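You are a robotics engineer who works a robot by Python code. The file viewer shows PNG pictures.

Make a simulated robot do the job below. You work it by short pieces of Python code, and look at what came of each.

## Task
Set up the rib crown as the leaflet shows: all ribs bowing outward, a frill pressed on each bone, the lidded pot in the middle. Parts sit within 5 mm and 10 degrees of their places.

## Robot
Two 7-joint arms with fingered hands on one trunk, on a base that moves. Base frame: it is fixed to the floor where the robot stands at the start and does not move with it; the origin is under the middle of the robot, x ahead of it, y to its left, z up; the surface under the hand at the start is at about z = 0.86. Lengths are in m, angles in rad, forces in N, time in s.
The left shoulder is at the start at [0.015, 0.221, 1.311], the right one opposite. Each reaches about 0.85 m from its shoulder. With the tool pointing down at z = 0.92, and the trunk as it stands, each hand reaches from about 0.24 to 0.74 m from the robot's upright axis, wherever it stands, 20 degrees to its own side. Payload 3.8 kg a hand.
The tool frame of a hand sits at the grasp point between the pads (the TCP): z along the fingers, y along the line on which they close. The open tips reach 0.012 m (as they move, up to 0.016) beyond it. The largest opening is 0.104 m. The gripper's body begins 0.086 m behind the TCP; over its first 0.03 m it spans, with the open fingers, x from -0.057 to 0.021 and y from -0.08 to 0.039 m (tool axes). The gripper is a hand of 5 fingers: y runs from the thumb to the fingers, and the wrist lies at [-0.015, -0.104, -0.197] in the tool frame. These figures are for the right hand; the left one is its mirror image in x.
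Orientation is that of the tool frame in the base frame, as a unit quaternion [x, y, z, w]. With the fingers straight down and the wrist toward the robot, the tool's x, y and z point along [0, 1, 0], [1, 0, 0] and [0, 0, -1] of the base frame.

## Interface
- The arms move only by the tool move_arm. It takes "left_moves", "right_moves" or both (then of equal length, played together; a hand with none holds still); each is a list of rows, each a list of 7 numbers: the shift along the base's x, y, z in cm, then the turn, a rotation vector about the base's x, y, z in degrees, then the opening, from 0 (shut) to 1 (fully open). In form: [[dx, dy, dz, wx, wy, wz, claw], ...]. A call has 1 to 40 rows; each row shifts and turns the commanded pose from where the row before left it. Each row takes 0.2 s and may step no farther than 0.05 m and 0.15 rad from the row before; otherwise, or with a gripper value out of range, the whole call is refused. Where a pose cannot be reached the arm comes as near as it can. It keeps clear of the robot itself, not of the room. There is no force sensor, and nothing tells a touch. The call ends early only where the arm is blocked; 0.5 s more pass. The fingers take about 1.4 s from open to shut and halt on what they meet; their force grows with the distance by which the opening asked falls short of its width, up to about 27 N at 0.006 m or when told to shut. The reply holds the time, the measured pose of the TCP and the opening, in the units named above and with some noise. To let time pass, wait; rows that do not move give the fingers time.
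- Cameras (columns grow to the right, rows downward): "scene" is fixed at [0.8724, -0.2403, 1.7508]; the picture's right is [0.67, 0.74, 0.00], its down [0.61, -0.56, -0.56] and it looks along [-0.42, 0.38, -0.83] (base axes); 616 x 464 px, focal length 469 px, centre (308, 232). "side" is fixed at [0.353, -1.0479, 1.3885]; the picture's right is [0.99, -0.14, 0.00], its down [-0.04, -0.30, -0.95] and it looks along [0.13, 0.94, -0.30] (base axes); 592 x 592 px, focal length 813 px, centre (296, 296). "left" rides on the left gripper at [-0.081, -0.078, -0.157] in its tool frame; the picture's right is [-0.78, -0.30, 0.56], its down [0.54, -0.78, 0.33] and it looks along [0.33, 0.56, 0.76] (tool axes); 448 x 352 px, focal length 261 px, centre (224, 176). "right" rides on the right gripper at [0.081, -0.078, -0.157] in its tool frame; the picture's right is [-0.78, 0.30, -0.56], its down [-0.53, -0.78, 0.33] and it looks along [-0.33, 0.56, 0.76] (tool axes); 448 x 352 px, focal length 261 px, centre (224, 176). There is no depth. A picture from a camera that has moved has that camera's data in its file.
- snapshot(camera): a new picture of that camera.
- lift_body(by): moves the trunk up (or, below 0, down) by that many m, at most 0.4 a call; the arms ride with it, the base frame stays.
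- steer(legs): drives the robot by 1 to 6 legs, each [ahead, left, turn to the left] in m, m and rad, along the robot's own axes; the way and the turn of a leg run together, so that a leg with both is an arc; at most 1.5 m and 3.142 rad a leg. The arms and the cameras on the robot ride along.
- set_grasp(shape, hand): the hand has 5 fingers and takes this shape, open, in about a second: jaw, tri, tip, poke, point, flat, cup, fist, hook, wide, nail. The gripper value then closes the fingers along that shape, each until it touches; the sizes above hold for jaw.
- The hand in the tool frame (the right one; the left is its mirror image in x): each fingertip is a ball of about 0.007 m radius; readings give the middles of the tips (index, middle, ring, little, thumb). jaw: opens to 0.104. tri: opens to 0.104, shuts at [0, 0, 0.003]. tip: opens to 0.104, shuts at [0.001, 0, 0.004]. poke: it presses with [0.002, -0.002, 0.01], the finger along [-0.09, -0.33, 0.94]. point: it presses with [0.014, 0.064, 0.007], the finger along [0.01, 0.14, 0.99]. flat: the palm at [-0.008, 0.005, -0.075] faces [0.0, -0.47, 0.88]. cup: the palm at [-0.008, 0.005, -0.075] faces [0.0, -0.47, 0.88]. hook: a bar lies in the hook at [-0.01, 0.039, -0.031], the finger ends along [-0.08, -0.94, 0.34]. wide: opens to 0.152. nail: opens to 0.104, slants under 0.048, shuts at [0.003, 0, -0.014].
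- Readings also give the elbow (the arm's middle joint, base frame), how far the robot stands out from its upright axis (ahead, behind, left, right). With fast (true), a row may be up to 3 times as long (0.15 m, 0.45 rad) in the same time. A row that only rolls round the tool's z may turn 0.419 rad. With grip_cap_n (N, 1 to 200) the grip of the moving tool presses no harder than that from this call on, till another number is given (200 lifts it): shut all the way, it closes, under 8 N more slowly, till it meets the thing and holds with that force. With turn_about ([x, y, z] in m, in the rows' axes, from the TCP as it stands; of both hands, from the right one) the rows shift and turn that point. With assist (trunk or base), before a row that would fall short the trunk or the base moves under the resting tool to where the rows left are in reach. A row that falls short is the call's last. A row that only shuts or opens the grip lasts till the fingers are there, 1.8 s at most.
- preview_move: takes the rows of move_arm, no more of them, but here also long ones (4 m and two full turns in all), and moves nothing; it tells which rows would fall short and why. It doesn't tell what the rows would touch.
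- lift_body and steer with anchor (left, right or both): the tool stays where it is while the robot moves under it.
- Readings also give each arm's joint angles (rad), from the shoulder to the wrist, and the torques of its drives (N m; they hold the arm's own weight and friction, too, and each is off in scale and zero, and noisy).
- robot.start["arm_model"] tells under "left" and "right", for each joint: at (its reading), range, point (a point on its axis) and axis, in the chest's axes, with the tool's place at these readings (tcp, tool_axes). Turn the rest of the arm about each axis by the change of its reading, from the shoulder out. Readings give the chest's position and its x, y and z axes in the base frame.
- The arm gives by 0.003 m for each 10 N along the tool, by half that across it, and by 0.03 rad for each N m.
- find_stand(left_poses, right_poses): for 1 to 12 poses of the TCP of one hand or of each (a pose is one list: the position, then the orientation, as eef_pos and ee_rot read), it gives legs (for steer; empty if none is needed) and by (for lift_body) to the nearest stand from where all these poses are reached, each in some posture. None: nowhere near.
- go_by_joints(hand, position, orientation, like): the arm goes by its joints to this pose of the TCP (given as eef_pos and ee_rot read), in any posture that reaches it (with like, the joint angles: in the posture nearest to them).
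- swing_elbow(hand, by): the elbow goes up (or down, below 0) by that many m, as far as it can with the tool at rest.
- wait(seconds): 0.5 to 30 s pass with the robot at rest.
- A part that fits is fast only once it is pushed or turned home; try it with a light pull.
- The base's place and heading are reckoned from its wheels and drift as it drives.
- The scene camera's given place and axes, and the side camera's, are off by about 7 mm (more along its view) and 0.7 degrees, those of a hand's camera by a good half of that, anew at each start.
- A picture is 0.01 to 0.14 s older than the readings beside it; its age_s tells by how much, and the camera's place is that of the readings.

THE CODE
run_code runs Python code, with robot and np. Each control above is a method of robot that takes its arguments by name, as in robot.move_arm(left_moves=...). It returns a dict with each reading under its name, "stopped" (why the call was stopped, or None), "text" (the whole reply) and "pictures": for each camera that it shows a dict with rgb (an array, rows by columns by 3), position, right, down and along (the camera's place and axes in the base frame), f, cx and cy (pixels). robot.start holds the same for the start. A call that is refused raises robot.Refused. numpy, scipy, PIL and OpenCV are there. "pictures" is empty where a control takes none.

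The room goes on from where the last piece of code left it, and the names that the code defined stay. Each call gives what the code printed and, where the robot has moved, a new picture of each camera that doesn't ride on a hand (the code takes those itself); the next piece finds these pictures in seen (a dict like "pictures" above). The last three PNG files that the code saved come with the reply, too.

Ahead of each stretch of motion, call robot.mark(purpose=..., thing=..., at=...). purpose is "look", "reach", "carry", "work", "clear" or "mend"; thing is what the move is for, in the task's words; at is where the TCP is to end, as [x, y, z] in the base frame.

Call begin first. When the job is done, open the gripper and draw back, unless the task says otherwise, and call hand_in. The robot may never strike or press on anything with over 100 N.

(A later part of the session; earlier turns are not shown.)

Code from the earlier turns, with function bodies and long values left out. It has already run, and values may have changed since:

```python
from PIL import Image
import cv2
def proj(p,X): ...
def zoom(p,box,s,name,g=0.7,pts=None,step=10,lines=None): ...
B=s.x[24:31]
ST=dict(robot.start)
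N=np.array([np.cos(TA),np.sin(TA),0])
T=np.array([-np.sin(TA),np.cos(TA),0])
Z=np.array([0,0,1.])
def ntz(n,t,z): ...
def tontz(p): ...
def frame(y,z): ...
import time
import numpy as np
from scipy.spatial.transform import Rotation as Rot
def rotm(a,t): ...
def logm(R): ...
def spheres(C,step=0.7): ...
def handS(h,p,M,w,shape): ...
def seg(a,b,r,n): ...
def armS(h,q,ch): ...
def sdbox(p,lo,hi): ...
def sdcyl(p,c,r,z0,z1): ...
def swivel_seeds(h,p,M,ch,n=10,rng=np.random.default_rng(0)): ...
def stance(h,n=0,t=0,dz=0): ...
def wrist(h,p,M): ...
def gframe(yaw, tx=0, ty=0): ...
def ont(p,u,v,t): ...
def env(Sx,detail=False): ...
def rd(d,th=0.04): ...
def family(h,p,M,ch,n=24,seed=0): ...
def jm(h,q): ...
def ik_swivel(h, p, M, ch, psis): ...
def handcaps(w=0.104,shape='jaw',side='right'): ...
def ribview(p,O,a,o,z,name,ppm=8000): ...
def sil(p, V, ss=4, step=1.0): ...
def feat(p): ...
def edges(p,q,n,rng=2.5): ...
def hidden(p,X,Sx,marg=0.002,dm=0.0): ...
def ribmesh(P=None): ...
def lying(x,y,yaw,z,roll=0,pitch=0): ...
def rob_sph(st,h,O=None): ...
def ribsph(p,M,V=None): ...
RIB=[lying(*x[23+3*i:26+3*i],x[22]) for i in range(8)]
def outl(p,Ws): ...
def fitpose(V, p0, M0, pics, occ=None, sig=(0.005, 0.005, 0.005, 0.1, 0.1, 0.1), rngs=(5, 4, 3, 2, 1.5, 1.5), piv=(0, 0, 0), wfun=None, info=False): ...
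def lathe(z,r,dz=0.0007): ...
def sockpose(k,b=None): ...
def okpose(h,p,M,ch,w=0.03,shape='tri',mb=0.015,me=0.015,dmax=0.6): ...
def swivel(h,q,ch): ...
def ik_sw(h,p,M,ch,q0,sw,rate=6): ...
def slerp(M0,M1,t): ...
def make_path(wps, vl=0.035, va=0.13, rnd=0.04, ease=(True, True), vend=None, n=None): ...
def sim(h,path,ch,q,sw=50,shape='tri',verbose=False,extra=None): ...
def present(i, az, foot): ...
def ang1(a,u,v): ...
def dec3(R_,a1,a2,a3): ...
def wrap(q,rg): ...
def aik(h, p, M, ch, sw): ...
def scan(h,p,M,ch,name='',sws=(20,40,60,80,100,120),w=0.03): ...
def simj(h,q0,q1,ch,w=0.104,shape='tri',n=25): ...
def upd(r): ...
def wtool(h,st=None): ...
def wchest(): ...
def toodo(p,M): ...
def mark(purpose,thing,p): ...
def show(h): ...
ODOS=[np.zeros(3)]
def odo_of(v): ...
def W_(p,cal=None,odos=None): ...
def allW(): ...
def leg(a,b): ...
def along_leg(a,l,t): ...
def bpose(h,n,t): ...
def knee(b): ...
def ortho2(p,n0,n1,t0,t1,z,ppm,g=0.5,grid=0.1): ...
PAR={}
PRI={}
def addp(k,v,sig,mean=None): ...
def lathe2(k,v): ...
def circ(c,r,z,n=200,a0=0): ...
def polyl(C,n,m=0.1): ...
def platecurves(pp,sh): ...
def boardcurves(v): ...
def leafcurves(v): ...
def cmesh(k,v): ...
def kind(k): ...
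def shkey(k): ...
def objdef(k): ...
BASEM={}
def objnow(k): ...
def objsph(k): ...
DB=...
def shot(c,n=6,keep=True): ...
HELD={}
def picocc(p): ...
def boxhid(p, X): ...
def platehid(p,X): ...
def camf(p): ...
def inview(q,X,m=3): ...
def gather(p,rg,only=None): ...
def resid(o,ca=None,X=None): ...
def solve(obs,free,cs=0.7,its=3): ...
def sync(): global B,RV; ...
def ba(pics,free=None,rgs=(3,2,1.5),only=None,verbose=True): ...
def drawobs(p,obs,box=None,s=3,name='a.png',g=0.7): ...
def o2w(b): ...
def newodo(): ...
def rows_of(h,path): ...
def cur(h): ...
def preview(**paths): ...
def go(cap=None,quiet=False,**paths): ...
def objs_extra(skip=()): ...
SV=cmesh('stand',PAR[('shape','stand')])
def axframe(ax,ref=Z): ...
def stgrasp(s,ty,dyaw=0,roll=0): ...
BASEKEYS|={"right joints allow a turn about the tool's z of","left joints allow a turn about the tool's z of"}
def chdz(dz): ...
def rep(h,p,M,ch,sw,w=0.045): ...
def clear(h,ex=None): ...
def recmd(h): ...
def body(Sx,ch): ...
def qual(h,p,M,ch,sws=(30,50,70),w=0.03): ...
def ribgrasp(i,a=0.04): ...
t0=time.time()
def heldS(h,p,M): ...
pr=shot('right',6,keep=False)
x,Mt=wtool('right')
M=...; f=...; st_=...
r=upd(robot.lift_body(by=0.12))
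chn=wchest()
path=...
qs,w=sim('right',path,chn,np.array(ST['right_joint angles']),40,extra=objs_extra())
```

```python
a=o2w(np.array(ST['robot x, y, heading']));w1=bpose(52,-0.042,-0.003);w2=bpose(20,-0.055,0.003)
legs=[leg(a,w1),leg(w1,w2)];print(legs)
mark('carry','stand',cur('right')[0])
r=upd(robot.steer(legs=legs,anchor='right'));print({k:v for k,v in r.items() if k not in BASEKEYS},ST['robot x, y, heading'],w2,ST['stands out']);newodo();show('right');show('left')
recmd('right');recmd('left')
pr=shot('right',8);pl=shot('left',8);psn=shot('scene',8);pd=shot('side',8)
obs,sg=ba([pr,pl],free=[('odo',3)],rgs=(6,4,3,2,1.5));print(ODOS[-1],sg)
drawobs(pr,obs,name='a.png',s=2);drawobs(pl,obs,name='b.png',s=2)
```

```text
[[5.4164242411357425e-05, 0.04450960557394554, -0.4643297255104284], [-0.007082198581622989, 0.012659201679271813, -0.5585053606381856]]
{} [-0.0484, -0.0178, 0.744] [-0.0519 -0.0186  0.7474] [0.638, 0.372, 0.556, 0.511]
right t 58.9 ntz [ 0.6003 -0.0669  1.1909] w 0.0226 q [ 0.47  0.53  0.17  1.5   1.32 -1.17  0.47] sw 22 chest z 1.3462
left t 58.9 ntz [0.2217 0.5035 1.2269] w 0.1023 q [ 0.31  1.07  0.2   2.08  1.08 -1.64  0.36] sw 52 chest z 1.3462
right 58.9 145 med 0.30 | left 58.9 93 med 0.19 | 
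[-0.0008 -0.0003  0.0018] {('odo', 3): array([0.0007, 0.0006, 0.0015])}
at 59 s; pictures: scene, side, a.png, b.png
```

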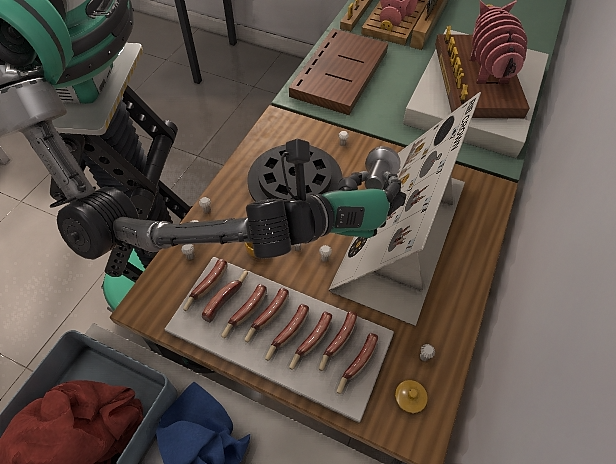

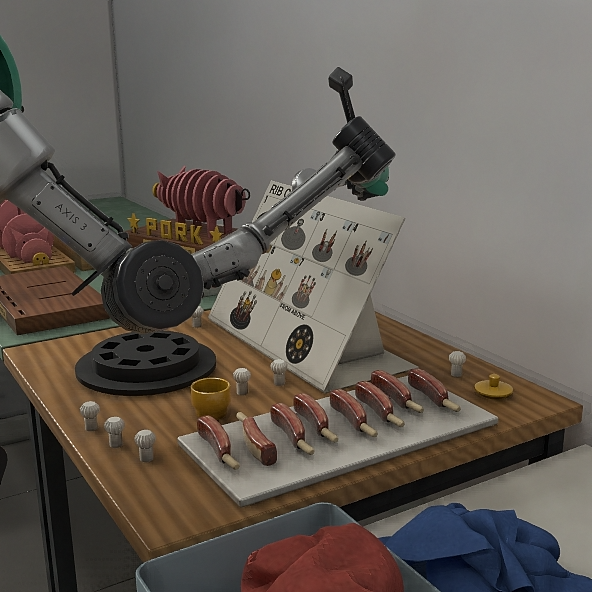

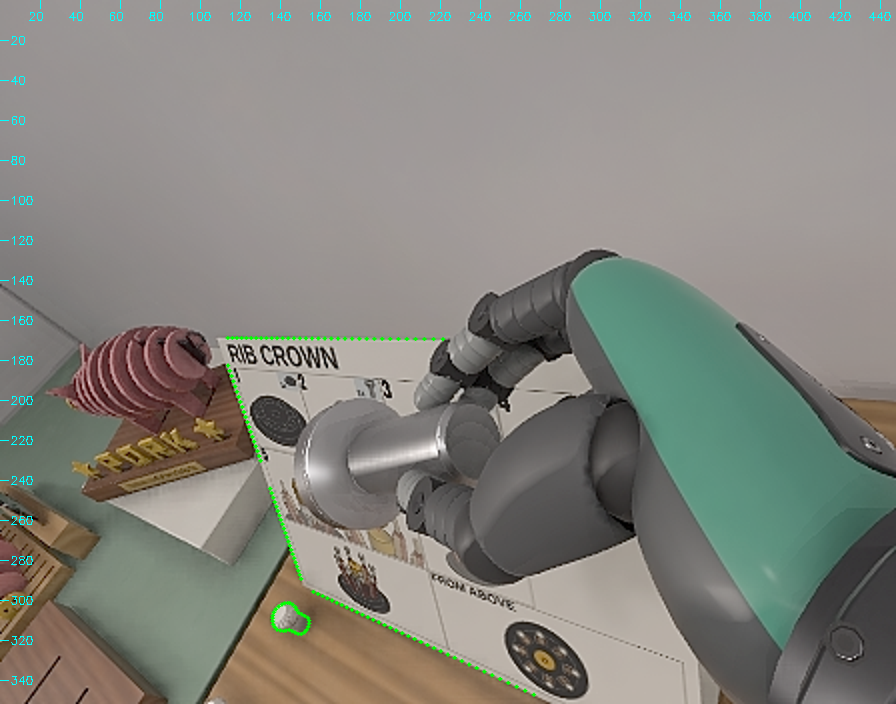

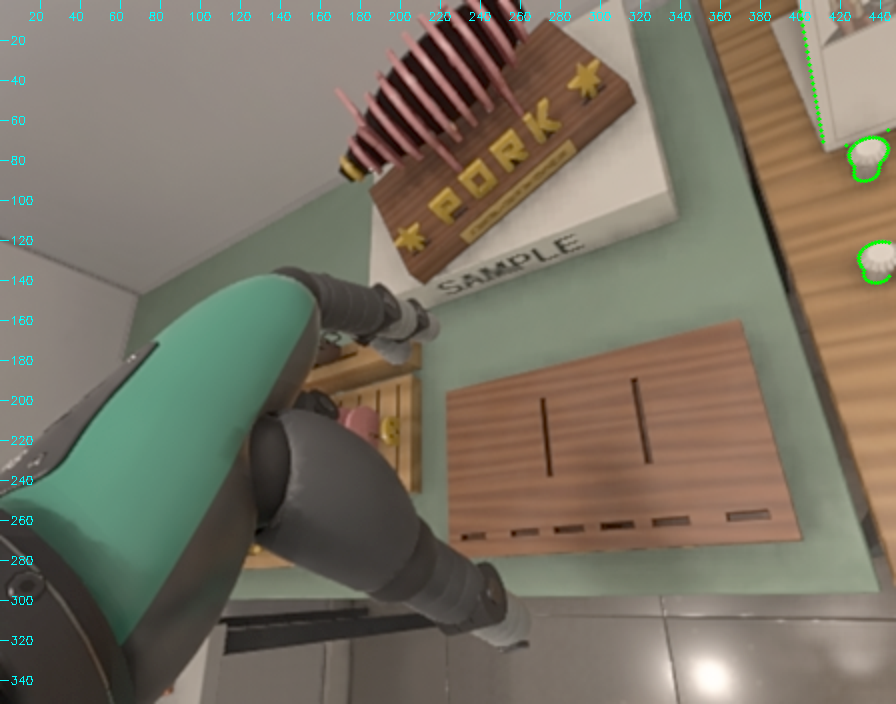

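```python
def inhand(h,pics,V=None,piv=None,sig=(.002,.002,.002,.2,.2,.2),rngs=(6,4,3,2,1.5),wfun=None,extra=None,set=True):
    kd,pr_,Mr=HELD[h];V=cmesh(kd,PAR['ribshape' if kd=='rib' else('shape',kd)]);x,Mt=wtool(h)
    oc=picocc({**pics[0],'held':{}})
    if extra is not None: oc=np.vstack([oc,extra])
    f,M,st_,sg=fitpose(V,x+Mt@pr_,Mt@Mr,[W_(p) for p in pics],oc,info=True,piv=-Mr.T@pr_ if piv is None else piv,sig=sig,rngs=rngs,wfun=wfun)
    if set: HELD[h]=(kd,Mt.T@(f-x),Mt.T@M)
    print('in',h,'origin',np.round(Mt.T@(f-x)*1000,1),'axis',np.round(Mt.T@M[:,2],3),st_,np.round(sg[:3]*1000,1),np.round(np.degrees(sg[3:]),1))
    return f,M
def viewfit(pics,Ws,name='a.png',size=600,g=0.7,pad=1.3,extra=None):
    ims=[]
    for p in pics:
        q=W_(p);u=np.vstack([proj(q,W[::4,::6].reshape(-1,3)) for W in Ws]);c=(u.min(0)+u.max(0))/2;r=int(min(170,max((u.max(0)-u.min(0)).max()/2*pad,25)))
        box=(int(c[0])-r,int(c[1])-r,int(c[0])+r,int(c[1])+r);pts=outl(q,Ws)
        if extra is not None: pts=np.vstack([pts,extra])
        ims.append(cv2.resize(zoom(q,box,size/(2*r),None,g,pts=pts,step=0),(size,size)))
    if len(ims)==4: im=np.vstack([np.hstack(ims[:2]),np.hstack(ims[2:])])
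    else: im=np.hstack(ims)
    Image.fromarray(im).save(name)
f,M=inhand('right',[pr,psn,pd],rngs=(8,6,4,3,2,1.5));viewfit([pr,psn],[f+SV@M.T])
chn=wchest();_,hp,hM=HELD['right'];xr,Mr_,_=cur('right');xl,Ml_,_=cur('left');out=[]
for az in (70,90,110):
  for el in (15,30,45):
    ax=rotm(Z,np.radians(az))@(N*np.cos(np.radians(el))+Z*np.sin(np.radians(el)));c=ntz(0.44,0.03,1.12)
    for rr_ in range(-60,61,20):
        yy=rotm(ax,np.radians(rr_))@N;Mx=frame(yy,ax);a0=hM[:,2];Rc=Rot.from_rotvec(np.cross(a0,[0,0,1])/np.linalg.norm(np.cross(a0,[0,0,1]))*np.arccos(a0[2])).as_matrix();Mt=Mx@Rc;pt=c-ax*0.0755-Mt@hp
        qr=qual('right',pt,Mt,chn,(25,40,55))
        for rl in range(-90,91,30):
            ML=frame(rotm(ax,np.radians(rl))@N,-ax);ql=qual('left',c,ML,chn,(35,50,65),0.075) if qr>0.3 else -1
            if ql>0.3: out.append((np.linalg.norm(logm(Mt@Mr_.T))+np.linalg.norm(logm(ML@Ml_.T))+np.linalg.norm(logm(ML@gframe(-15).T)),az,el,rr_,rl,round(qr,2),round(ql,2),pt,Mt,ML))
out.sort(key=lambda o:o[0])
for o in out[:12]: print(np.round(o[0],2),o[1:7])
```

```text
in right origin [ -4.9   6.5 -15.2] axis [ 0.108 -0.02   0.994] [('right', 112, 0.98), ('scene', 72, 0.28), ('side', 3, 0.93)] [0.3 0.5 0.7] [2.2 4.1 1.3]
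2.91 (70, 45, 0, 0, 0.46, 0.63)
2.93 (70, 45, -20, 0, 0.58, 0.63)
3.03 (70, 45, 0, 30, 0.46, 0.54)
3.05 (70, 45, -20, 30, 0.58, 0.54)
3.07 (110, 45, 60, 0, 0.48, 0.65)
3.08 (110, 30, 20, 0, 0.39, np.float64(0.39))
3.1 (90, 30, 20, 0, 0.42, np.float64(0.52))
3.16 (90, 45, 60, 0, 0.52, 0.61)
3.21 (110, 30, 40, 0, 0.64, np.float64(0.39))
3.21 (70, 30, -20, 0, 0.55, 0.65)
3.25 (70, 30, -20, 30, 0.55, 0.59)
3.27 (90, 30, 40, 0, np.float64(0.58), np.float64(0.52))
at 59 s; pictures: a.png
```

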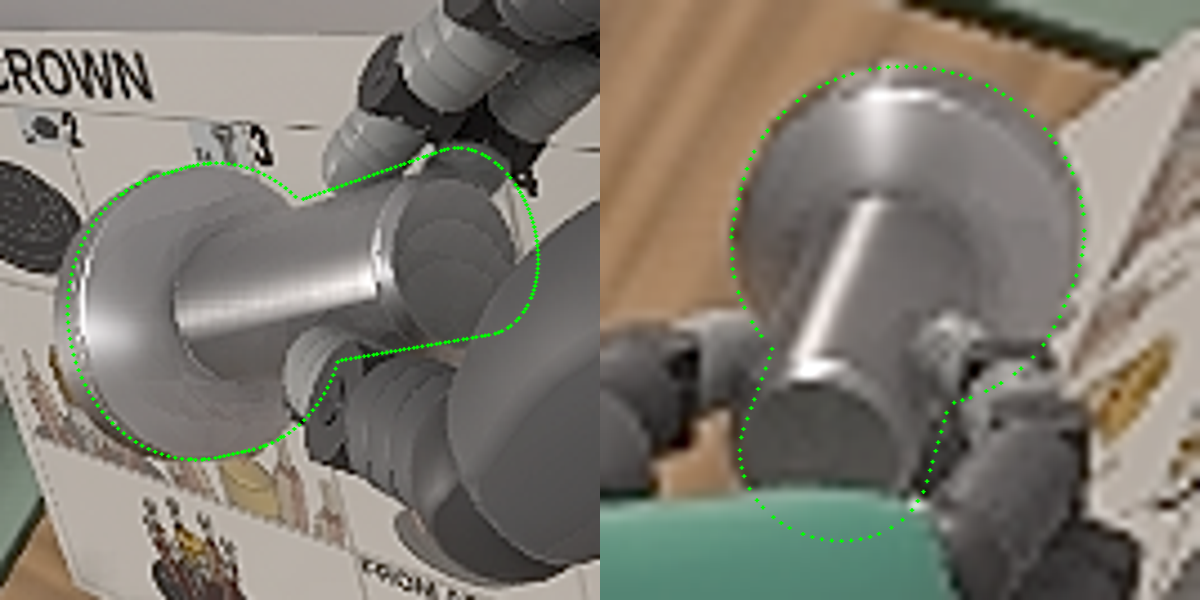

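```python
def score(V,f,M,qs,occ):
    W=f+V@M.T;tot=0;n_=0
    for p in qs:
        idx,n=sil(p,W,ss=2,step=1.5)
        if len(idx)==0: continue
        X=W.reshape(-1,3)[idx];u=proj(p,X);vis=~hidden(p,X,occ,0.0015)&inview(p,X);e,w=edges(p,u,n,1.5);r=((e-u)*n).sum(1)
        tot+=(w*np.exp(-0.5*(r/0.6)**2))[vis].sum();n_+=vis.sum()
    return tot/(n_+30)
def multifit(V,f,M,qs,occ,piv,sig,n=10,spread=(0.002,0.1),rngs=(4,3,2,1.5),wfun=None,seed=0):
    rng=np.random.default_rng(seed);piv=np.array(piv,float);out=[];sig=np.array(sig)
    for i in range(n):
        k=0 if i==0 else 1;M1=Rot.from_rotvec(k*rng.normal(size=3)*np.minimum(spread[1],sig[3:])).as_matrix()@M;f1=f+M@piv+k*rng.normal(size=3)*np.minimum(spread[0],sig[:3])-M1@piv
        r=fitpose(V,f1,M1,qs,occ,info=True,piv=piv,sig=sig,rngs=rngs,wfun=wfun);out.append((score(V,r[0],r[1],qs,occ),r))
    out.sort(key=lambda o:-o[0]);s0,r=out[0]
    r=fitpose(V,r[0],r[1],qs,occ,info=True,piv=piv,sig=sig,rngs=(2,1.5,1.2),wfun=wfun)
    return (*r,[round(float(o[0]),2) for o in out[:5]])
def inhand(h,pics,piv=None,sig=(.002,.002,.002,.15,.15,.15),n=8,spread=(0.0015,0.08),wfun=None,extra=None,set=True,rngs=(4,3,2,1.5)):
    kd,pr_,Mr=HELD[h];V=cmesh(kd,PAR['ribshape' if kd=='rib' else('shape',kd)]);x,Mt=wtool(h)
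    oc=picocc({**pics[0],'held':{}})
    if extra is not None: oc=np.vstack([oc,extra])
    f,M,st_,sg,sc_=multifit(V,x+Mt@pr_,Mt@Mr,[W_(p) for p in pics],oc,-Mr.T@pr_ if piv is None else piv,sig,n,spread,rngs,wfun)
    if set: HELD[h]=(kd,Mt.T@(f-x),Mt.T@M)
    print('in',h,'origin',np.round(Mt.T@(f-x)*1000,1),'axis',np.round(Mt.T@M[:,2],3),st_,np.round(sg[:3]*1000,1),np.round(np.degrees(sg[3:]),1),sc_)
    return f,M
HELD['right']=('stand',np.array([-0.001,0.001,-0.012]),axframe(np.array([0.05,-0.02,1.0]),np.array([0,1.,0])))
t0=time.time();f,M=inhand('right',[pr,psn],n=12);viewfit([pr,psn],[f+SV@M.T]);print(time.time()-t0,ST['right_fingertips'])
```

```text
in right origin [ -2.8   1.3 -12.6] axis [0.091 0.038 0.995] [('right', 136, 0.43), ('scene', 64, 0.54)] [0.4 0.5 0.6] [1.3 2.4 1.1] [0.52, 0.52, 0.5, 0.49, 0.44]
4.3759446144104 [[0.0078, 0.0194, 0.0026], [-0.0093, 0.0194, 0.0029], [-0.0248, -0.0044, -0.0655], [-0.037, -0.0057, -0.0713], [-0.001, -0.017, 0.0021]]
at 59 s; pictures: a.png
```

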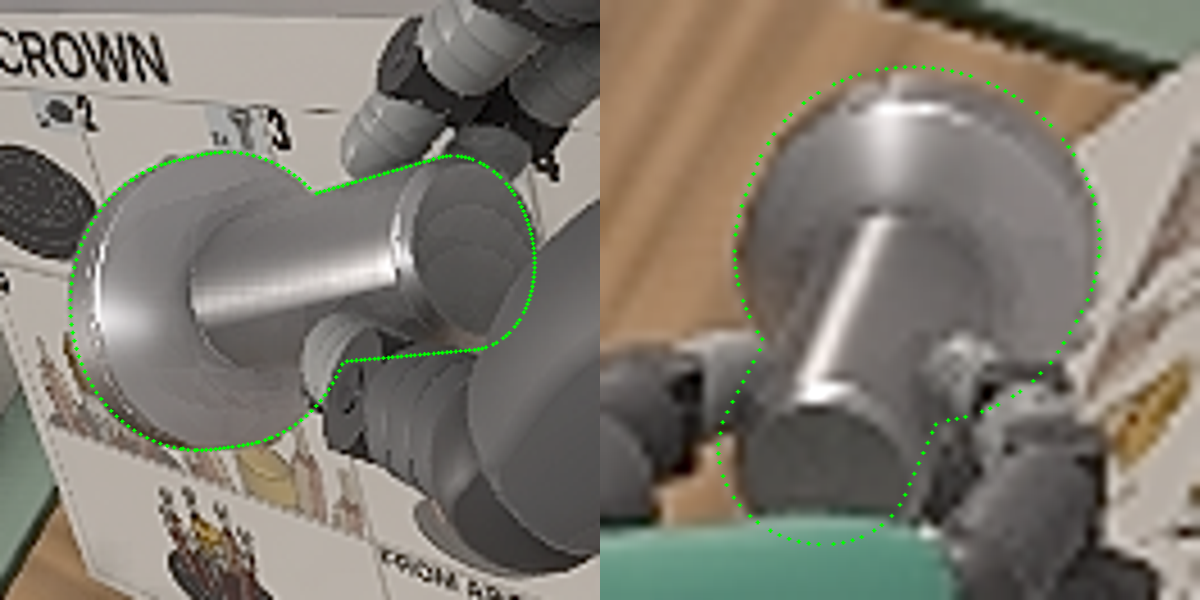

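```python
def minrot(a,b):
    v=np.cross(a,b);s=np.linalg.norm(v);return np.eye(3) if s<1e-9 else rotm(v/s,np.arctan2(s,a@b))
_,hp,hM=HELD['right'];ax=rotm(Z,np.radians(78))@(N*np.cos(np.radians(35))+Z*np.sin(np.radians(35)));c=ntz(0.45,0.04,1.16)
Mt=frame(rotm(ax,np.radians(-10))@N,ax)@minrot(hM[:,2],np.array([0,0,1.]));pt=c-ax*0.0755-Mt@hp;ML=frame(N,-ax)
pathR=make_path([cur('right'),(pt,Mt,0)],vl=0.035,va=0.12);pathL=make_path([cur('left'),(c+ax*0.14+Z*0.02,slerp(cur('left')[1],ML,0.75),0.8),(c+ax*0.05,ML,0.74)],vl=0.04)
n=max(len(pathR),len(pathL));pathR=make_path([cur('right'),(pt,Mt,0)],vl=0.035,va=0.12,n=n)
def qnow(h): return np.array(ST[h+'_joint angles'])
def swnow(h): return swivel(h,qnow(h),wchest())
for sw in (22,40):
    qs,w=sim('right',pathR,chn,qnow('right'),sw,extra=objs_extra());print(len(pathR),w,np.round(qs[-1],2))
qs,w=sim('left',pathL,chn,qnow('left'),52,extra=objs_extra());print(len(pathL),w,np.round(qs[-1],2))
print(preview(right=pathR,left=pathL+[pathL[-1]]*(n-len(pathL))),tontz(pt),tontz(wrist('right',pt,Mt)))
```

```text
17 {'jm': (0.088, 16), '-err': (-0.0, 16), '-dq': (-0.223, 12)} [-0.28  0.15  0.03  1.78  2.77 -0.6  -0.72]
17 {'body': (0.039, 16), 'jm': (0.095, 16), '-err': (-0.0, 16), '-dq': (-0.243, 9)} [-0.28  0.14  0.03  1.78  2.77 -0.6  -0.71]
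17 {'jm': (0.36, 2), '-err': (-0.0, 16), '-dq': (-0.146, 2)} [ 1.03  0.35 -0.91  1.41  1.54 -1.01  0.61]
{'every row is in reach': ''} [ 0.4373 -0.0108  1.1252] [ 0.3085 -0.1511  1.008 ]
at 59 s; pictures: scene, side
```

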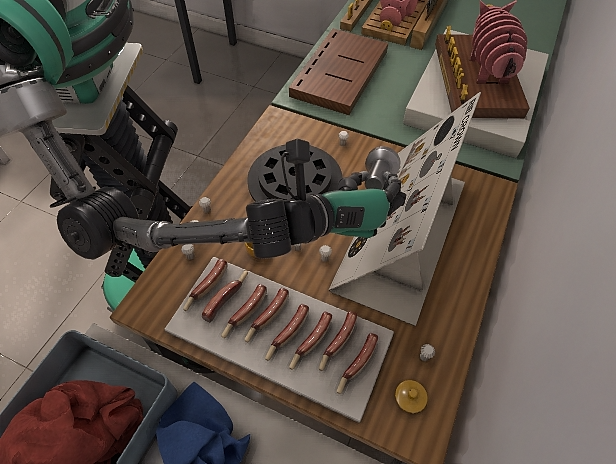

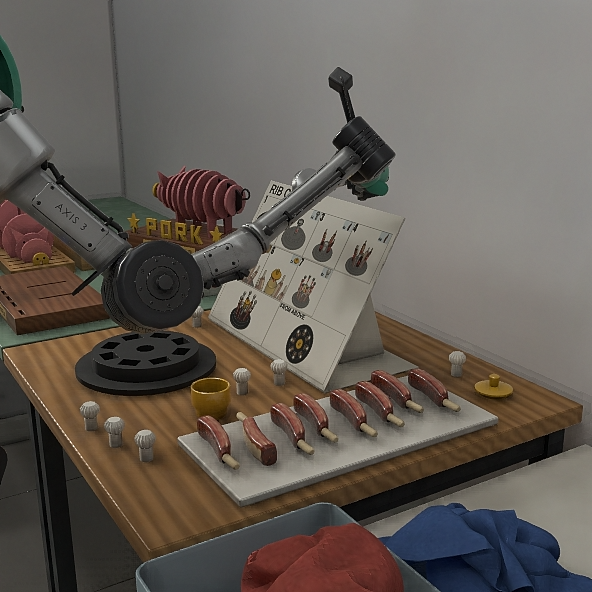

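```python
ax=rotm(Z,np.radians(86))@(N*np.cos(np.radians(24))+Z*np.sin(np.radians(24)));c=ntz(0.46,0.05,1.15)
Mt=frame(rotm(ax,np.radians(8))@N,ax)@minrot(hM[:,2],np.array([0,0,1.]));pt=c-ax*0.0755-Mt@hp;ML=frame(N,-ax)
pathL=make_path([cur('left'),(c+ax*0.14+Z*0.02,slerp(cur('left')[1],ML,0.75),0.8),(c+ax*0.05,ML,0.74)],vl=0.04)
pathR=make_path([cur('right'),(pt,Mt,0)],vl=0.035,va=0.12)
qs,w=sim('right',pathR,chn,qnow('right'),25,extra=objs_extra());print(len(pathR),w,np.round(qs[-1],2))
qs,w2=sim('left',pathL,chn,qnow('left'),52,extra=objs_extra());print(len(pathL),w2,np.round(qs[-1],2))
assert w['jm'][0]>0.15 and w2['jm'][0]>0.15
mark('mend','stand',pt);go(right=pathR,left=pathL)
pr=shot('right',8);pl=shot('left',8);psn=shot('scene',8);pd=shot('side',8)
obs,sg=ba([p for p in DB if p['odo']==3 and p['cam'] in('left','right')],free=[('odo',3)],rgs=(4,3,2,1.5));print(ODOS[-1],sg)
f,M=inhand('right',[pr,pl,psn,pd],n=8);viewfit([pr,pl,psn,pd],[f+SV@M.T]);drawobs(pl,obs,name='b.png',s=2)
```

```text
10 {'jm': (0.663, 9), '-err': (-0.0, 9), '-dq': (-0.143, 6)} [-0.22  0.31  0.09  1.85  2.13 -0.56  0.15]
16 {'jm': (0.374, 0), '-err': (-0.0, 15), '-dq': (-0.133, 2)} [ 0.9   0.43 -0.89  1.44  1.7  -0.79  0.5 ]
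right t 62.6 ntz [ 0.453  -0.0088  1.1267] w 0.0226 q [-0.2   0.12  0.21  1.86  1.89 -0.71  0.27] sw 12 chest z 1.3459
   err mm [-1.5 -0.9  0.5] deg [ 0.03 -0.24  0.05]
left t 62.6 ntz [0.4613 0.0937 1.1709] w 0.0766 q [ 0.72  0.23 -0.56  1.45  1.41 -1.03  0.5 ] sw 30 chest z 1.3459
   err mm [-1.9 -1.8  0.6] deg [-0.19  0.15 -0.2 ]
right 58.9 144 med 0.62 | left 58.9 94 med 0.28 | right 62.6 81 med 0.99 | left 62.6 356 med 0.65 | 
[ 0.0023 -0.0026  0.0095] {('odo', 3): array([0.0001, 0.0002, 0.0004])}
in right origin [ -3.9   2.  -14. ] axis [0.092 0.025 0.995] [('right', 132, 0.23), ('left', 78, 0.56), ('scene', 100, 0.19), ('side', 79, 0.29)] [0.2 0.2 0.2] [1.1 2.8 1.4] [0.61, 0.61, 0.61, 0.61, 0.41]
at 63 s; pictures: scene, side, a.png, b.png
```

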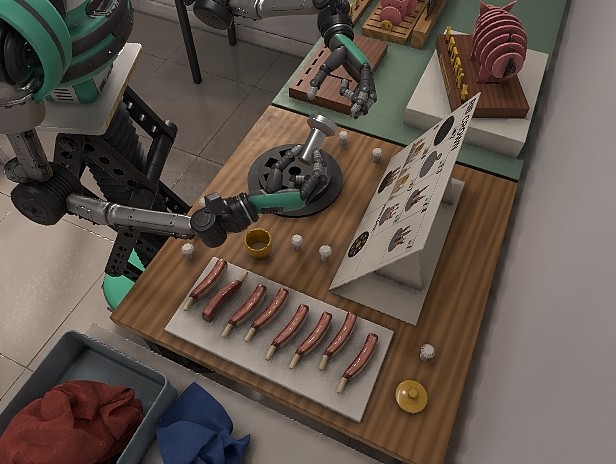

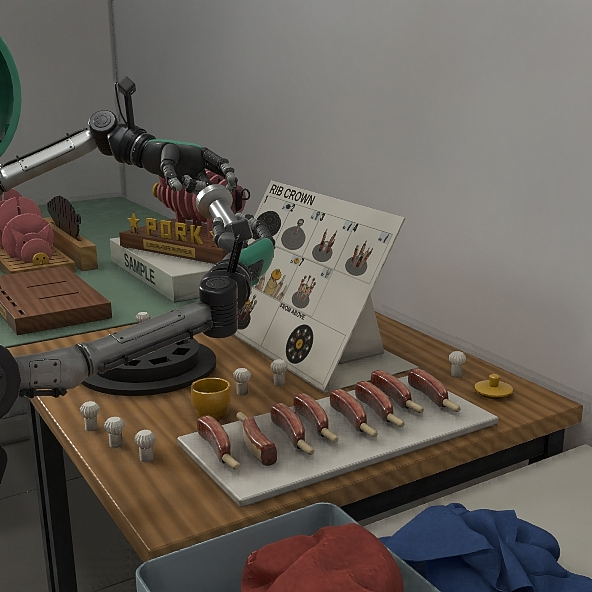

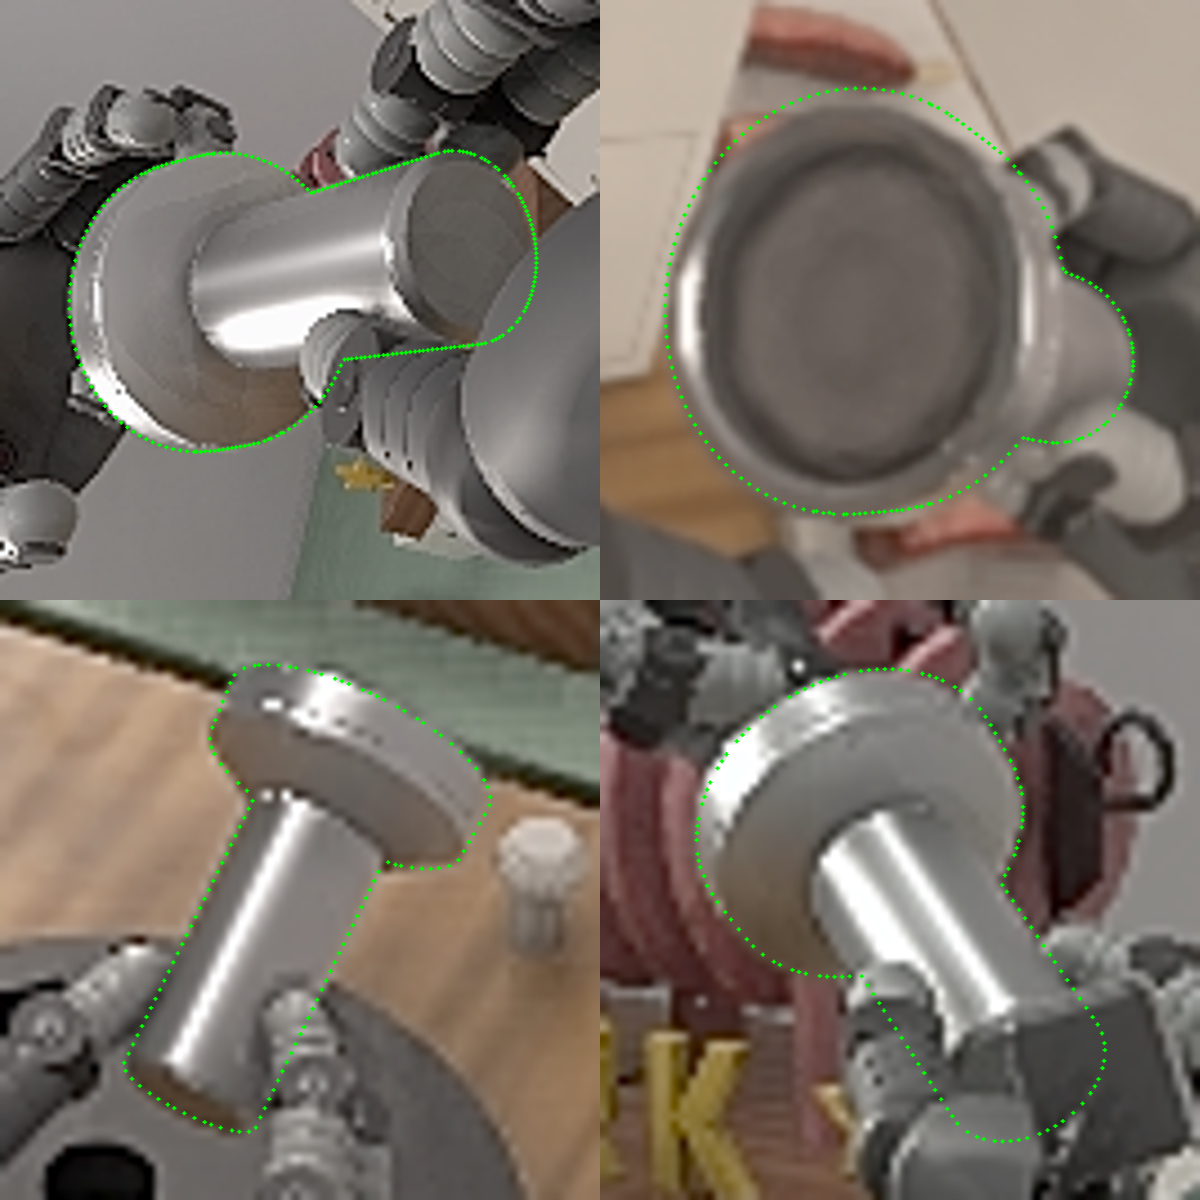

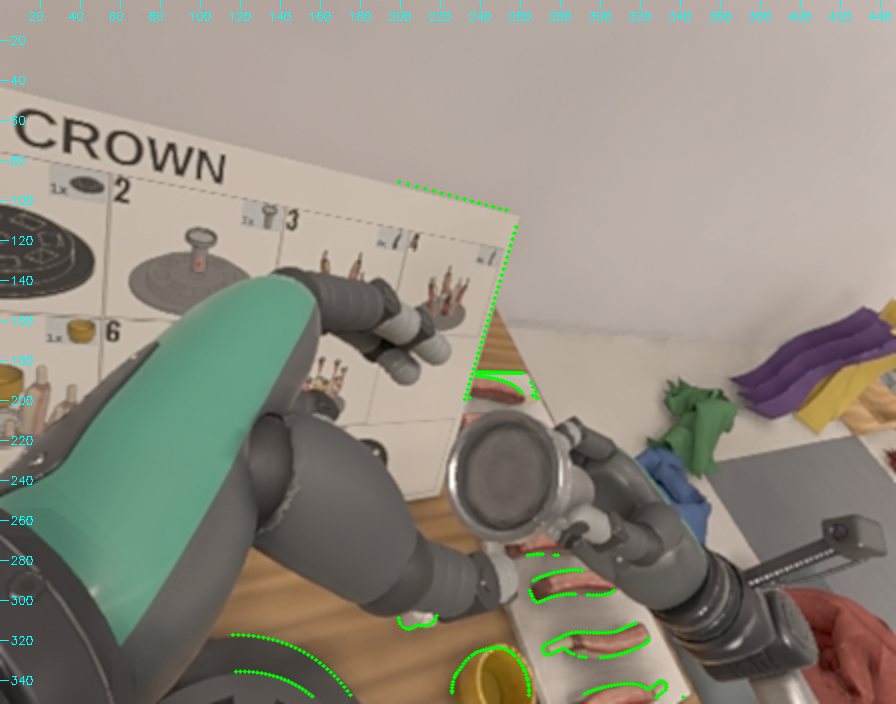

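```python
VER={}
def regobj(name,f,M,sig=(.003,.003,.003,.05,.05,.05)):
    name=name if isinstance(name,tuple) else(name,);VER[name]=VER.get(name,0)+1;k=name+(VER[name],);BASEM[k]=M.copy();addp(k,np.r_[f,0,0,0],sig);return k
def tie(pics,name,f,M,h):
    k=regobj(name,f,M)
    for p in pics: p['held']={a:b for a,b in p['held'].items() if a!=h};p['vis']=p['vis']+[k]
    return k
k=tie([pr,pl,psn,pd],'stand',f,M,'right')
print([(i,p['cam'],p['st']['t']) for i,p in enumerate(DB)])
CALP=[p for p in DB if (p['cam'] in('left','right') and not(27<p['st']['t']<50) and not(p['cam']=='left' and 1<p['st']['t']<10)) or p['st']['t'] in(0.0,ST['t'])]
t0=time.time();obs,sg=ba(CALP,rgs=(3,2.5,2,1.5,1.5));print(time.time()-t0)
def report(sg):
    for k in sg:
        if k[0] in('cal','odo','plate','shape') or isinstance(k,str): print(k,np.round(PAR[k]*1000,1),np.round(sg[k]*1000,1) if k[0]!='shape' and k!='ribshape' else '')
report(sg)
_,f,M=objnow(k);SV=cmesh('stand',PAR[('shape','stand')]);x,Mt=wtool('right');HELD['right']=('stand',Mt.T@(f-x),Mt.T@M);print(HELD['right'][1],HELD['right'][2][:,2])
viewfit([pr,pl,psn,pd],[f+SV@M.T],size=450)
```

```text
[(0, 'scene', 0.0), (1, 'side', 0.0), (2, 'left', 0.0), (3, 'right', 0.0), (4, 'right', 6.9), (5, 'side', 6.9), (6, 'scene', 6.9), (7, 'left', 6.9), (8, 'right', 13.8), (9, 'side', 13.8), (10, 'scene', 13.8), (11, 'left', 13.8), (12, 'right', 23.8), (13, 'scene', 27.2), (14, 'side', 27.2), (15, 'right', 27.2), (16, 'scene', 27.2), (17, 'right', 35.1), (18, 'scene', 35.1), (19, 'right', 58.9), (20, 'left', 58.9), (21, 'scene', 58.9), (22, 'side', 58.9), (23, 'right', 62.6), (24, 'left', 62.6), (25, 'scene', 62.6), (26, 'side', 62.6)]
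scene 0.0 1544 med 0.15 | side 0.0 2058 med 0.15 | left 0.0 539 med 0.17 | right 0.0 984 med 0.22 | right 6.9 249 med 0.28 | right 13.8 242 med 0.32 | left 13.8 38 med 0.44 | right 23.8 256 med 0.17 | right 58.9 145 med 0.22 | left 58.9 92 med 0.19 | right 62.6 191 med 0.17 | left 62.6 481 med 0.27 | scene 62.6 1518 med 0.16 | side 62.6 1462 med 0.17 | 
18.836504697799683
('cal', 'scene') [ 0.1 -1.2 -3.4  6.1  0.4 -5.3] [1.  1.  0.9 0.9 0.9 0.6]
zr [887.4] [0.4]
ribshape [ -0.2   1.5   5.9  12.2  16.3  20.8   7.1   9.9   9.6   9.5   8.4   5.8   8.1  13.   14.8  14.6  12.5   7.8  21.4   4.4 130.7 100.7] 
zt [861.2] [0.4]
('shape', 'stand') [66.6 70.1 82.1 82.  14.8 14.8 28.6 28.9 27. ] 
('shape', 'pot') [ 8.3 16.6 25.8 41.7 44.7 22.1 22.2 26.5 28.4 26.7 26.2] 
('shape', 'lid') [ 4.   7.6  9.  11.  11.2 25.1 29.  17.5 22.  29.2 29.3 12.   6.8  7.9  7. ] 
('shape', 'frill') [18.6 19.3 25.2 30.9 34.1 38.4  8.8  9.1  9.3 12.5 13.4 12.   8.5] 
('plate', 0) [ 279.9  257.6 -378.3] [0.5 0.3 2.2]
plateshape [896.4  63.9  23.5  31.3  14.6  90.  117.8 872.2] [0.4 0.2 0.3 0.3 0.5 0.2 0.2 0.6]
board [ 295.1  714.4 -341.5 -152.1  871.1    3.5] [0.6 0.6 0.8 0.5 0.5 1.5]
leaf [554.1  90.6 864.7 525.6  11.6 421.3 301.5] [0.5 0.2 0.5 1.2 0.8 0.4 0.4]
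('cal', 'side') [ 3.8 -5.  -3.9  0.   0.9  8.8] [1.  0.7 1.2 0.5 0.7 0.4]
('cal', 'left') [ 0.9 -5.3 -6.  -5.8  2.1  6.7] [0.6 0.5 0.4 0.9 1.1 0.5]
('odo', 0) [0. 0. 0.] [0. 0. 0.]
('cal', 'right') [ 1.9  0.9 -0.1  3.2  3.3 -3.6] [0.4 0.5 0.4 0.9 0.8 0.5]
('odo', 1) [-0.7 -1.3  3.9] [0.2 0.5 0.9]
('odo', 2) [ 0.1 -1.3  6.6] [0.2 0.6 0.9]
('odo', 3) [ 0.9 -0.5  4.3] [0.3 0.6 1. ]
[-0.0036  0.0017 -0.014 ] [0.0887 0.0282 0.9957]
at 63 s; pictures: a.png
```

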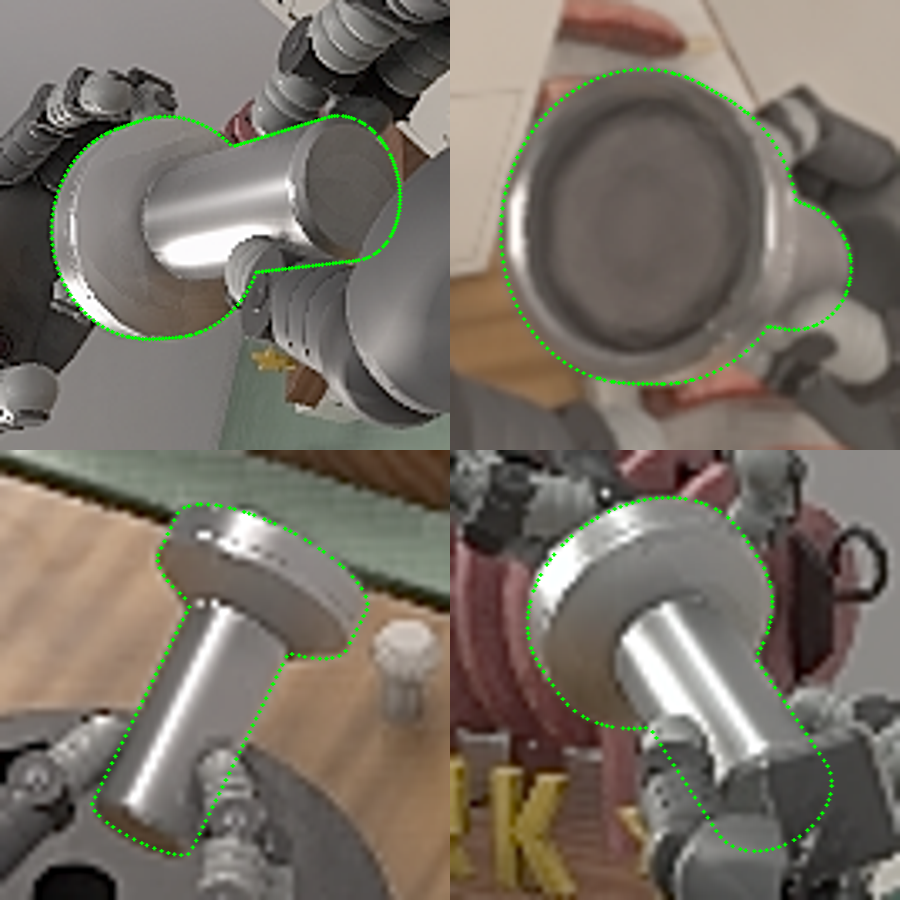

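```python
def recentre():
    for k in PAR:
        if not(k[0]=='cal' or k==('odo',0)): PRI[k]=(PAR[k].copy(),PRI[k][1])
recentre()
ax=M[:,2];c=f+ax*0.0785;ML=frame(cur('left')[1][:,1],-ax)
recmd('left');recmd('right')
mark('mend','stand',c)
go(left=make_path([cur('left'),(c+ax*0.02,ML,0.72),(c,ML,0.70)],vl=0.02,rnd=0.01))
xl,Ml=wtool('left');print('stand in left before shut',Ml.T@(f+ax*0.076-xl))
go(left=[(c,ML,0.60),(c,ML,0.0)],cap=15);print(ST['left_fingertips']);show('right')
xl,Ml=wtool('left');HELD['left']=('stand',Ml.T@(f-xl),Ml.T@M)
pl=shot('left',4,keep=False);zoom(W_(pl),(140,130,330,330),4,'a.png',pts=outl(W_(pl),[f+SV@M.T]),step=20)
```

```text
left t 64.0 ntz [0.4598 0.0517 1.1504] w 0.0727 q [ 0.68  0.21 -0.65  1.48  1.34 -0.92  0.55] sw 32 chest z 1.3463
   err mm [ 0.5  0.6 -0.1] deg [ 0.08  0.15 -0.05]
stand in left before shut [-0.0003 -0.0005  0.0031]
left t 65.5 ntz [0.4598 0.0522 1.1507] w 0.0507 q [ 0.68  0.21 -0.65  1.48  1.34 -0.92  0.55] sw 32 chest z 1.3463
   err mm [0.5 1.1 0.2] deg [ 0.16  0.02 -0.08]
[[-0.009, 0.0326, 0.0039], [0.0086, 0.0319, 0.0033], [0.0249, -0.008, -0.0573], [0.0368, -0.008, -0.0633], [-0.0003, -0.0342, 0.0034]]
right t 65.5 ntz [ 0.4545 -0.0089  1.1265] w 0.0226 q [-0.2   0.12  0.21  1.86  1.89 -0.71  0.26] sw 12 chest z 1.3463
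at 66 s; pictures: scene, side, a.png
```

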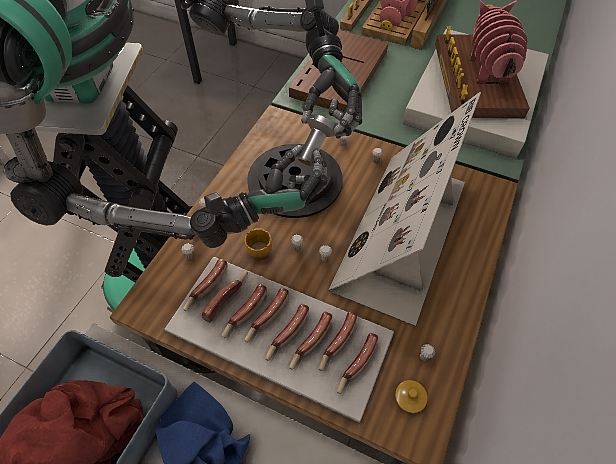

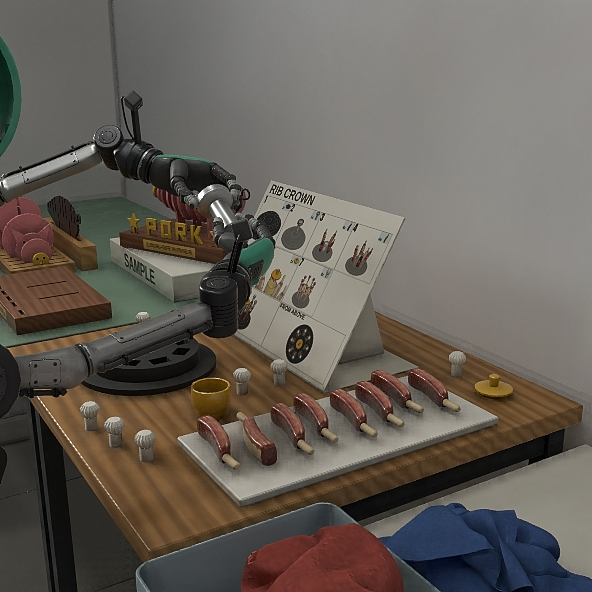

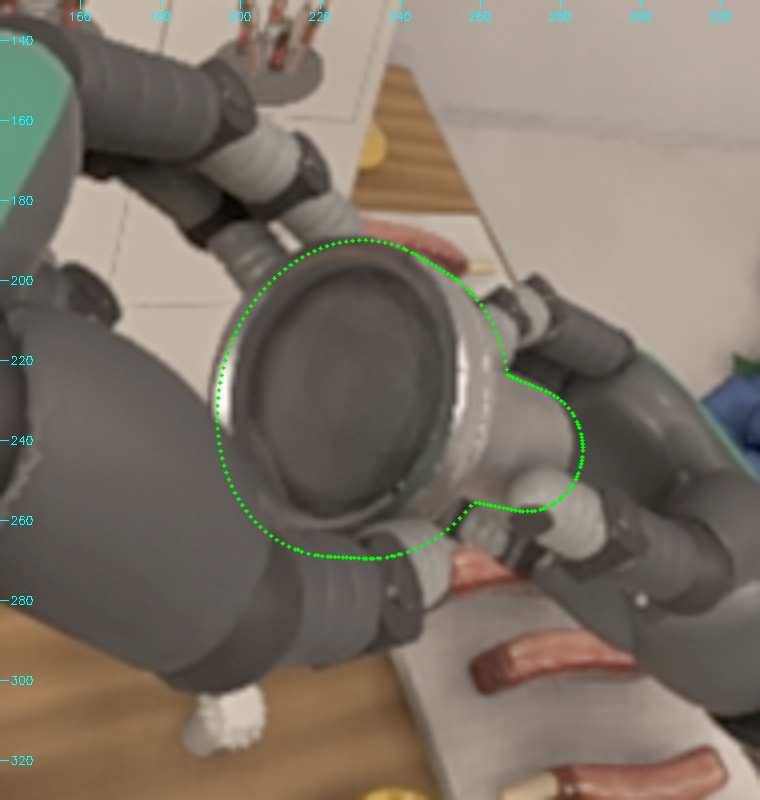

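```python
s0=DB[19]['st'];s1=DB[23]['st']
for h,pth in(('right',pathR),('left',pathL)):
    qs,w=sim(h,pth,chn,np.array(s0[h+'_joint angles']),None);print(h,np.round(qs[-1],2),round(swivel(h,qs[-1],chn)),s1[h+'_joint angles'])
chn=wchest();HF=ntz(0.45,-0.02,1.0)
for sw in (15,30,45,60):
    print('sw',sw)
    print('  R',[(az,np.round(Q[0][4:],1).tolist()) for az in range(195,316,15) for Q in[aik('right',*present(4,az,HF),chn,sw)] if Q and jm('right',Q[0])>0.1 and body(armS('right',Q[0],chn)[5:],chn)>0.01])
    print('  R1',[az for az in range(-60,91,15) for Q in[aik('right',*present(1,az,HF),chn,sw)] if Q and jm('right',Q[0])>0.1 and body(armS('right',Q[0],chn)[5:],chn)>0.01])
    print('  L',[y for y in range(-135,91,15) for Q in[aik('left',HF+Z*0.125,gframe(y),chn,sw)] if Q and jm('left',Q[0])>0.1 and body(armS('left',Q[0],chn)[5:],chn)>0.01])
    for k in (0,2,4,6):
        c_,Ms=sockpose(k);p=c_+Ms[:,0]*0.0215;p[2]=1.03
        print('  S',k,[y for y in range(-135,91,15) for Q in[aik('left',p,gframe(y),chn,sw)] if Q and jm('left',Q[0])>0.1 and body(armS('left',Q[0],chn)[5:],chn)>0.01])
```

```text
right [-0.14 -0.08  0.34  1.85  1.68 -0.9   0.32] -2 [-0.201, 0.122, 0.206, 1.857, 1.888, -0.714, 0.267]
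left [ 0.65  0.11 -0.41  1.44  1.27 -1.14  0.46] 19 [0.716, 0.232, -0.565, 1.45, 1.407, -1.028, 0.499]
sw 15
  R [(210, [-1.4, -1.5, 0.1]), (225, [-1.5, -1.2, 0.1]), (240, [-1.5, -0.9, 0.1]), (255, [-1.6, -0.4, 0.3]), (270, [2.5, -0.1, 2.4])]
  R1 [-30, -15, 0, 15, 30, 45, 60]
  L []
  S 0 [-105, -90, -75, -60, -45, -30, -15, 0, 15, 30, 45, 60]
  S 2 [-75, -60, -45, -30, -15, 0, 15, 30, 45]
  S 4 [-90, -75, -60, -45, -30, -15, 0, 15, 30]
  S 6 [-105, -90, -75, -60, -45, -30]
sw 30
  R [(195, [-1.2, -1.9, 0.1]), (210, [-1.2, -1.7, 0.1]), (225, [-1.3, -1.4, 0.1]), (240, [-1.3, -1.1, 0.2]), (255, [-1.5, -0.6, 0.3]), (270, [-2.2, -0.2, 1.0])]
  R1 [-15, 0, 15, 30, 45, 60]
  L [-75, -60, -45, -30, -15, 0]
  S 0 [-105, -90, -75, -60, -45, -30, -15, 0, 15, 30, 45, 60]
  S 2 [-105, -90, -75, -60, -45, -30, -15, 0, 15, 30, 45]
  S 4 [-105, -90, -75, -60, -45, -30, -15, 0, 15, 30]
  S 6 [-120, -105, -90, -75, -60, -45, -30, -15, 0, 15, 30]
sw 45
  R [(210, [-1.0, -1.8, 0.2]), (225, [-1.1, -1.6, 0.2]), (240, [-1.2, -1.3, 0.2]), (255, [-1.4, -0.9, 0.4]), (270, [-1.7, -0.4, 0.7])]
  R1 [-30, 0, 15, 30, 45, 60]
  L [-90, -75, -60, -45, -30, -15, 0, 15]
  S 0 [-105, -90, -75, -60, -45, -30, -15, 0, 15, 30, 45, 60]
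  S 2 [-120, -105, -90, -75, -60, -45, -30, -15, 0, 15, 30, 45]
  S 4 [-120, -105, -90, -75, -60, -45, -30, -15, 0, 15, 30]
  S 6 [-135, -120, -105, -90, -75, -60, -45, -30, -15, 0, 15, 30]
sw 60
  R [(225, [-0.9, -1.8, 0.3]), (240, [-1.1, -1.5, 0.3]), (255, [-1.2, -1.1, 0.4]), (270, [-1.6, -0.6, 0.7]), (285, [-2.6, -0.3, 1.7])]
  R1 [-60, -45, -30, -15, 0, 15, 30, 45, 60]
  L [-90, -75, -60, -45, -30, -15, 0, 15, 30]
  S 0 [-105, -90, -75, -60, -45, -30, -15, 0, 15, 30, 45, 60]
  S 2 [-135, -120, -105, -90, -75, -60, -45, -30, -15, 0, 15, 30, 45]
  S 4 [-135, -120, -105, -90, -75, -60, -45, -30, -15, 0, 15, 30]
  S 6 [-135, -120, -105, -90, -75, -60, -45, -30, -15, 0, 15, 30]
at 66 s; pictures: none, as the robot has not moved
```

```python
def carry_pose(h,f,M):
    _,hp,hM=HELD[h];Mt=M@hM.T;return f-Mt@hp,Mt
def upright(h,f,yaw):
    # tool pose that puts the held turned part upright with its origin at f
    _,hp,hM=HELD[h];M0=gframe(yaw);Mt=minrot(M0@hM[:,2],Z)@M0;return f-Mt@hp,Mt
xr,Mr_,_=cur('right')
mark('clear','stand',xr-ax*0.04)
go(right=[(xr,Mr_,0.33),(xr,Mr_,0.38)]+make_path([(xr,Mr_,0.38),(xr-ax*0.045,Mr_,0.38)],vl=0.03),cap=200);del HELD['right']
pl=shot('left',6,keep=False);pr=shot('right',6,keep=False);psn=shot('scene',6,keep=False)
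f,M=inhand('left',[pl,pr,psn],n=4);viewfit([pl,pr,psn],[f+SV@M.T],size=450)
pL,MLt=upright('left',np.r_[B[:2],B[2]+0.018],-15)
pathL=make_path([cur('left'),(pL+Z*0.10+T*0.0,slerp(cur('left')[1],MLt,0.85),0),(pL+Z*0.03,MLt,0),(pL,MLt,0)],vl=0.03,va=0.12)
c7,M7=ribgrasp(7)
pathR=make_path([cur('right'),(ntz(0.50,-0.15,1.08),slerp(cur('right')[1],M7,0.45),0.34),(ntz(0.63,-0.23,1.0),M7,0.30),(c7+Z*0.055,M7,0.30)],vl=0.04)
for h,pth in(('left',pathL),('right',pathR)):
    for sw in (None,swnow(h)):
        qs,w=sim(h,pth,wchest(),qnow(h),sw,extra=objs_extra());print(h,len(pth),w,np.round(qs[-1],2),round(swivel(h,qs[-1],chn)))
print(preview(left=pathL),preview(right=pathR))
```

```text
right t 68.1 ntz [ 0.4543 -0.0485  1.1096] w 0.0396 q [-0.25  0.22  0.24  1.8   2.09 -0.74  0.15] sw 22 chest z 1.346
   err mm [2.  1.  1.2] deg [ 0.21 -0.   -0.24]
in left origin [10.  -1.  79.7] axis [-0.109  0.004 -0.994] [('left', 61, 0.59), ('right', 131, 0.19), ('scene', 108, 0.2)] [0.2 0.2 0.2] [1.5 4.1 2.6] [0.56, 0.54, 0.43, 0.25]
left 14 {'jm': (0.544, 8), '-err': (-0.0, 13), '-dq': (-0.082, 9)} [ 0.69  0.53 -1.06  1.88  0.63 -1.13  0.54] 53
left 14 {'jm': (0.544, 8), '-err': (-0.0, 13), '-dq': (-0.083, 2)} [ 0.41  0.33 -0.74  1.88  0.48 -1.28  0.28] 32
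right 20 {'parts': (0.037, 19), 'jm': (0.629, 6), '-err': (-0.0, 19), '-dq': (-0.157, 11)} [ 0.73  0.73 -0.6   0.99  0.57 -0.91  0.58] 57
right 20 {'parts': (0.037, 19), 'jm': (0.624, 0), '-err': (-0.0, 19), '-dq': (-0.16, 2)} [ 0.62  0.44 -0.01  0.99  0.19 -1.02  0.28] 22
{'every row is in reach': ''} {'every row is in reach': ''}
at 68 s; pictures: scene, side, a.png
```

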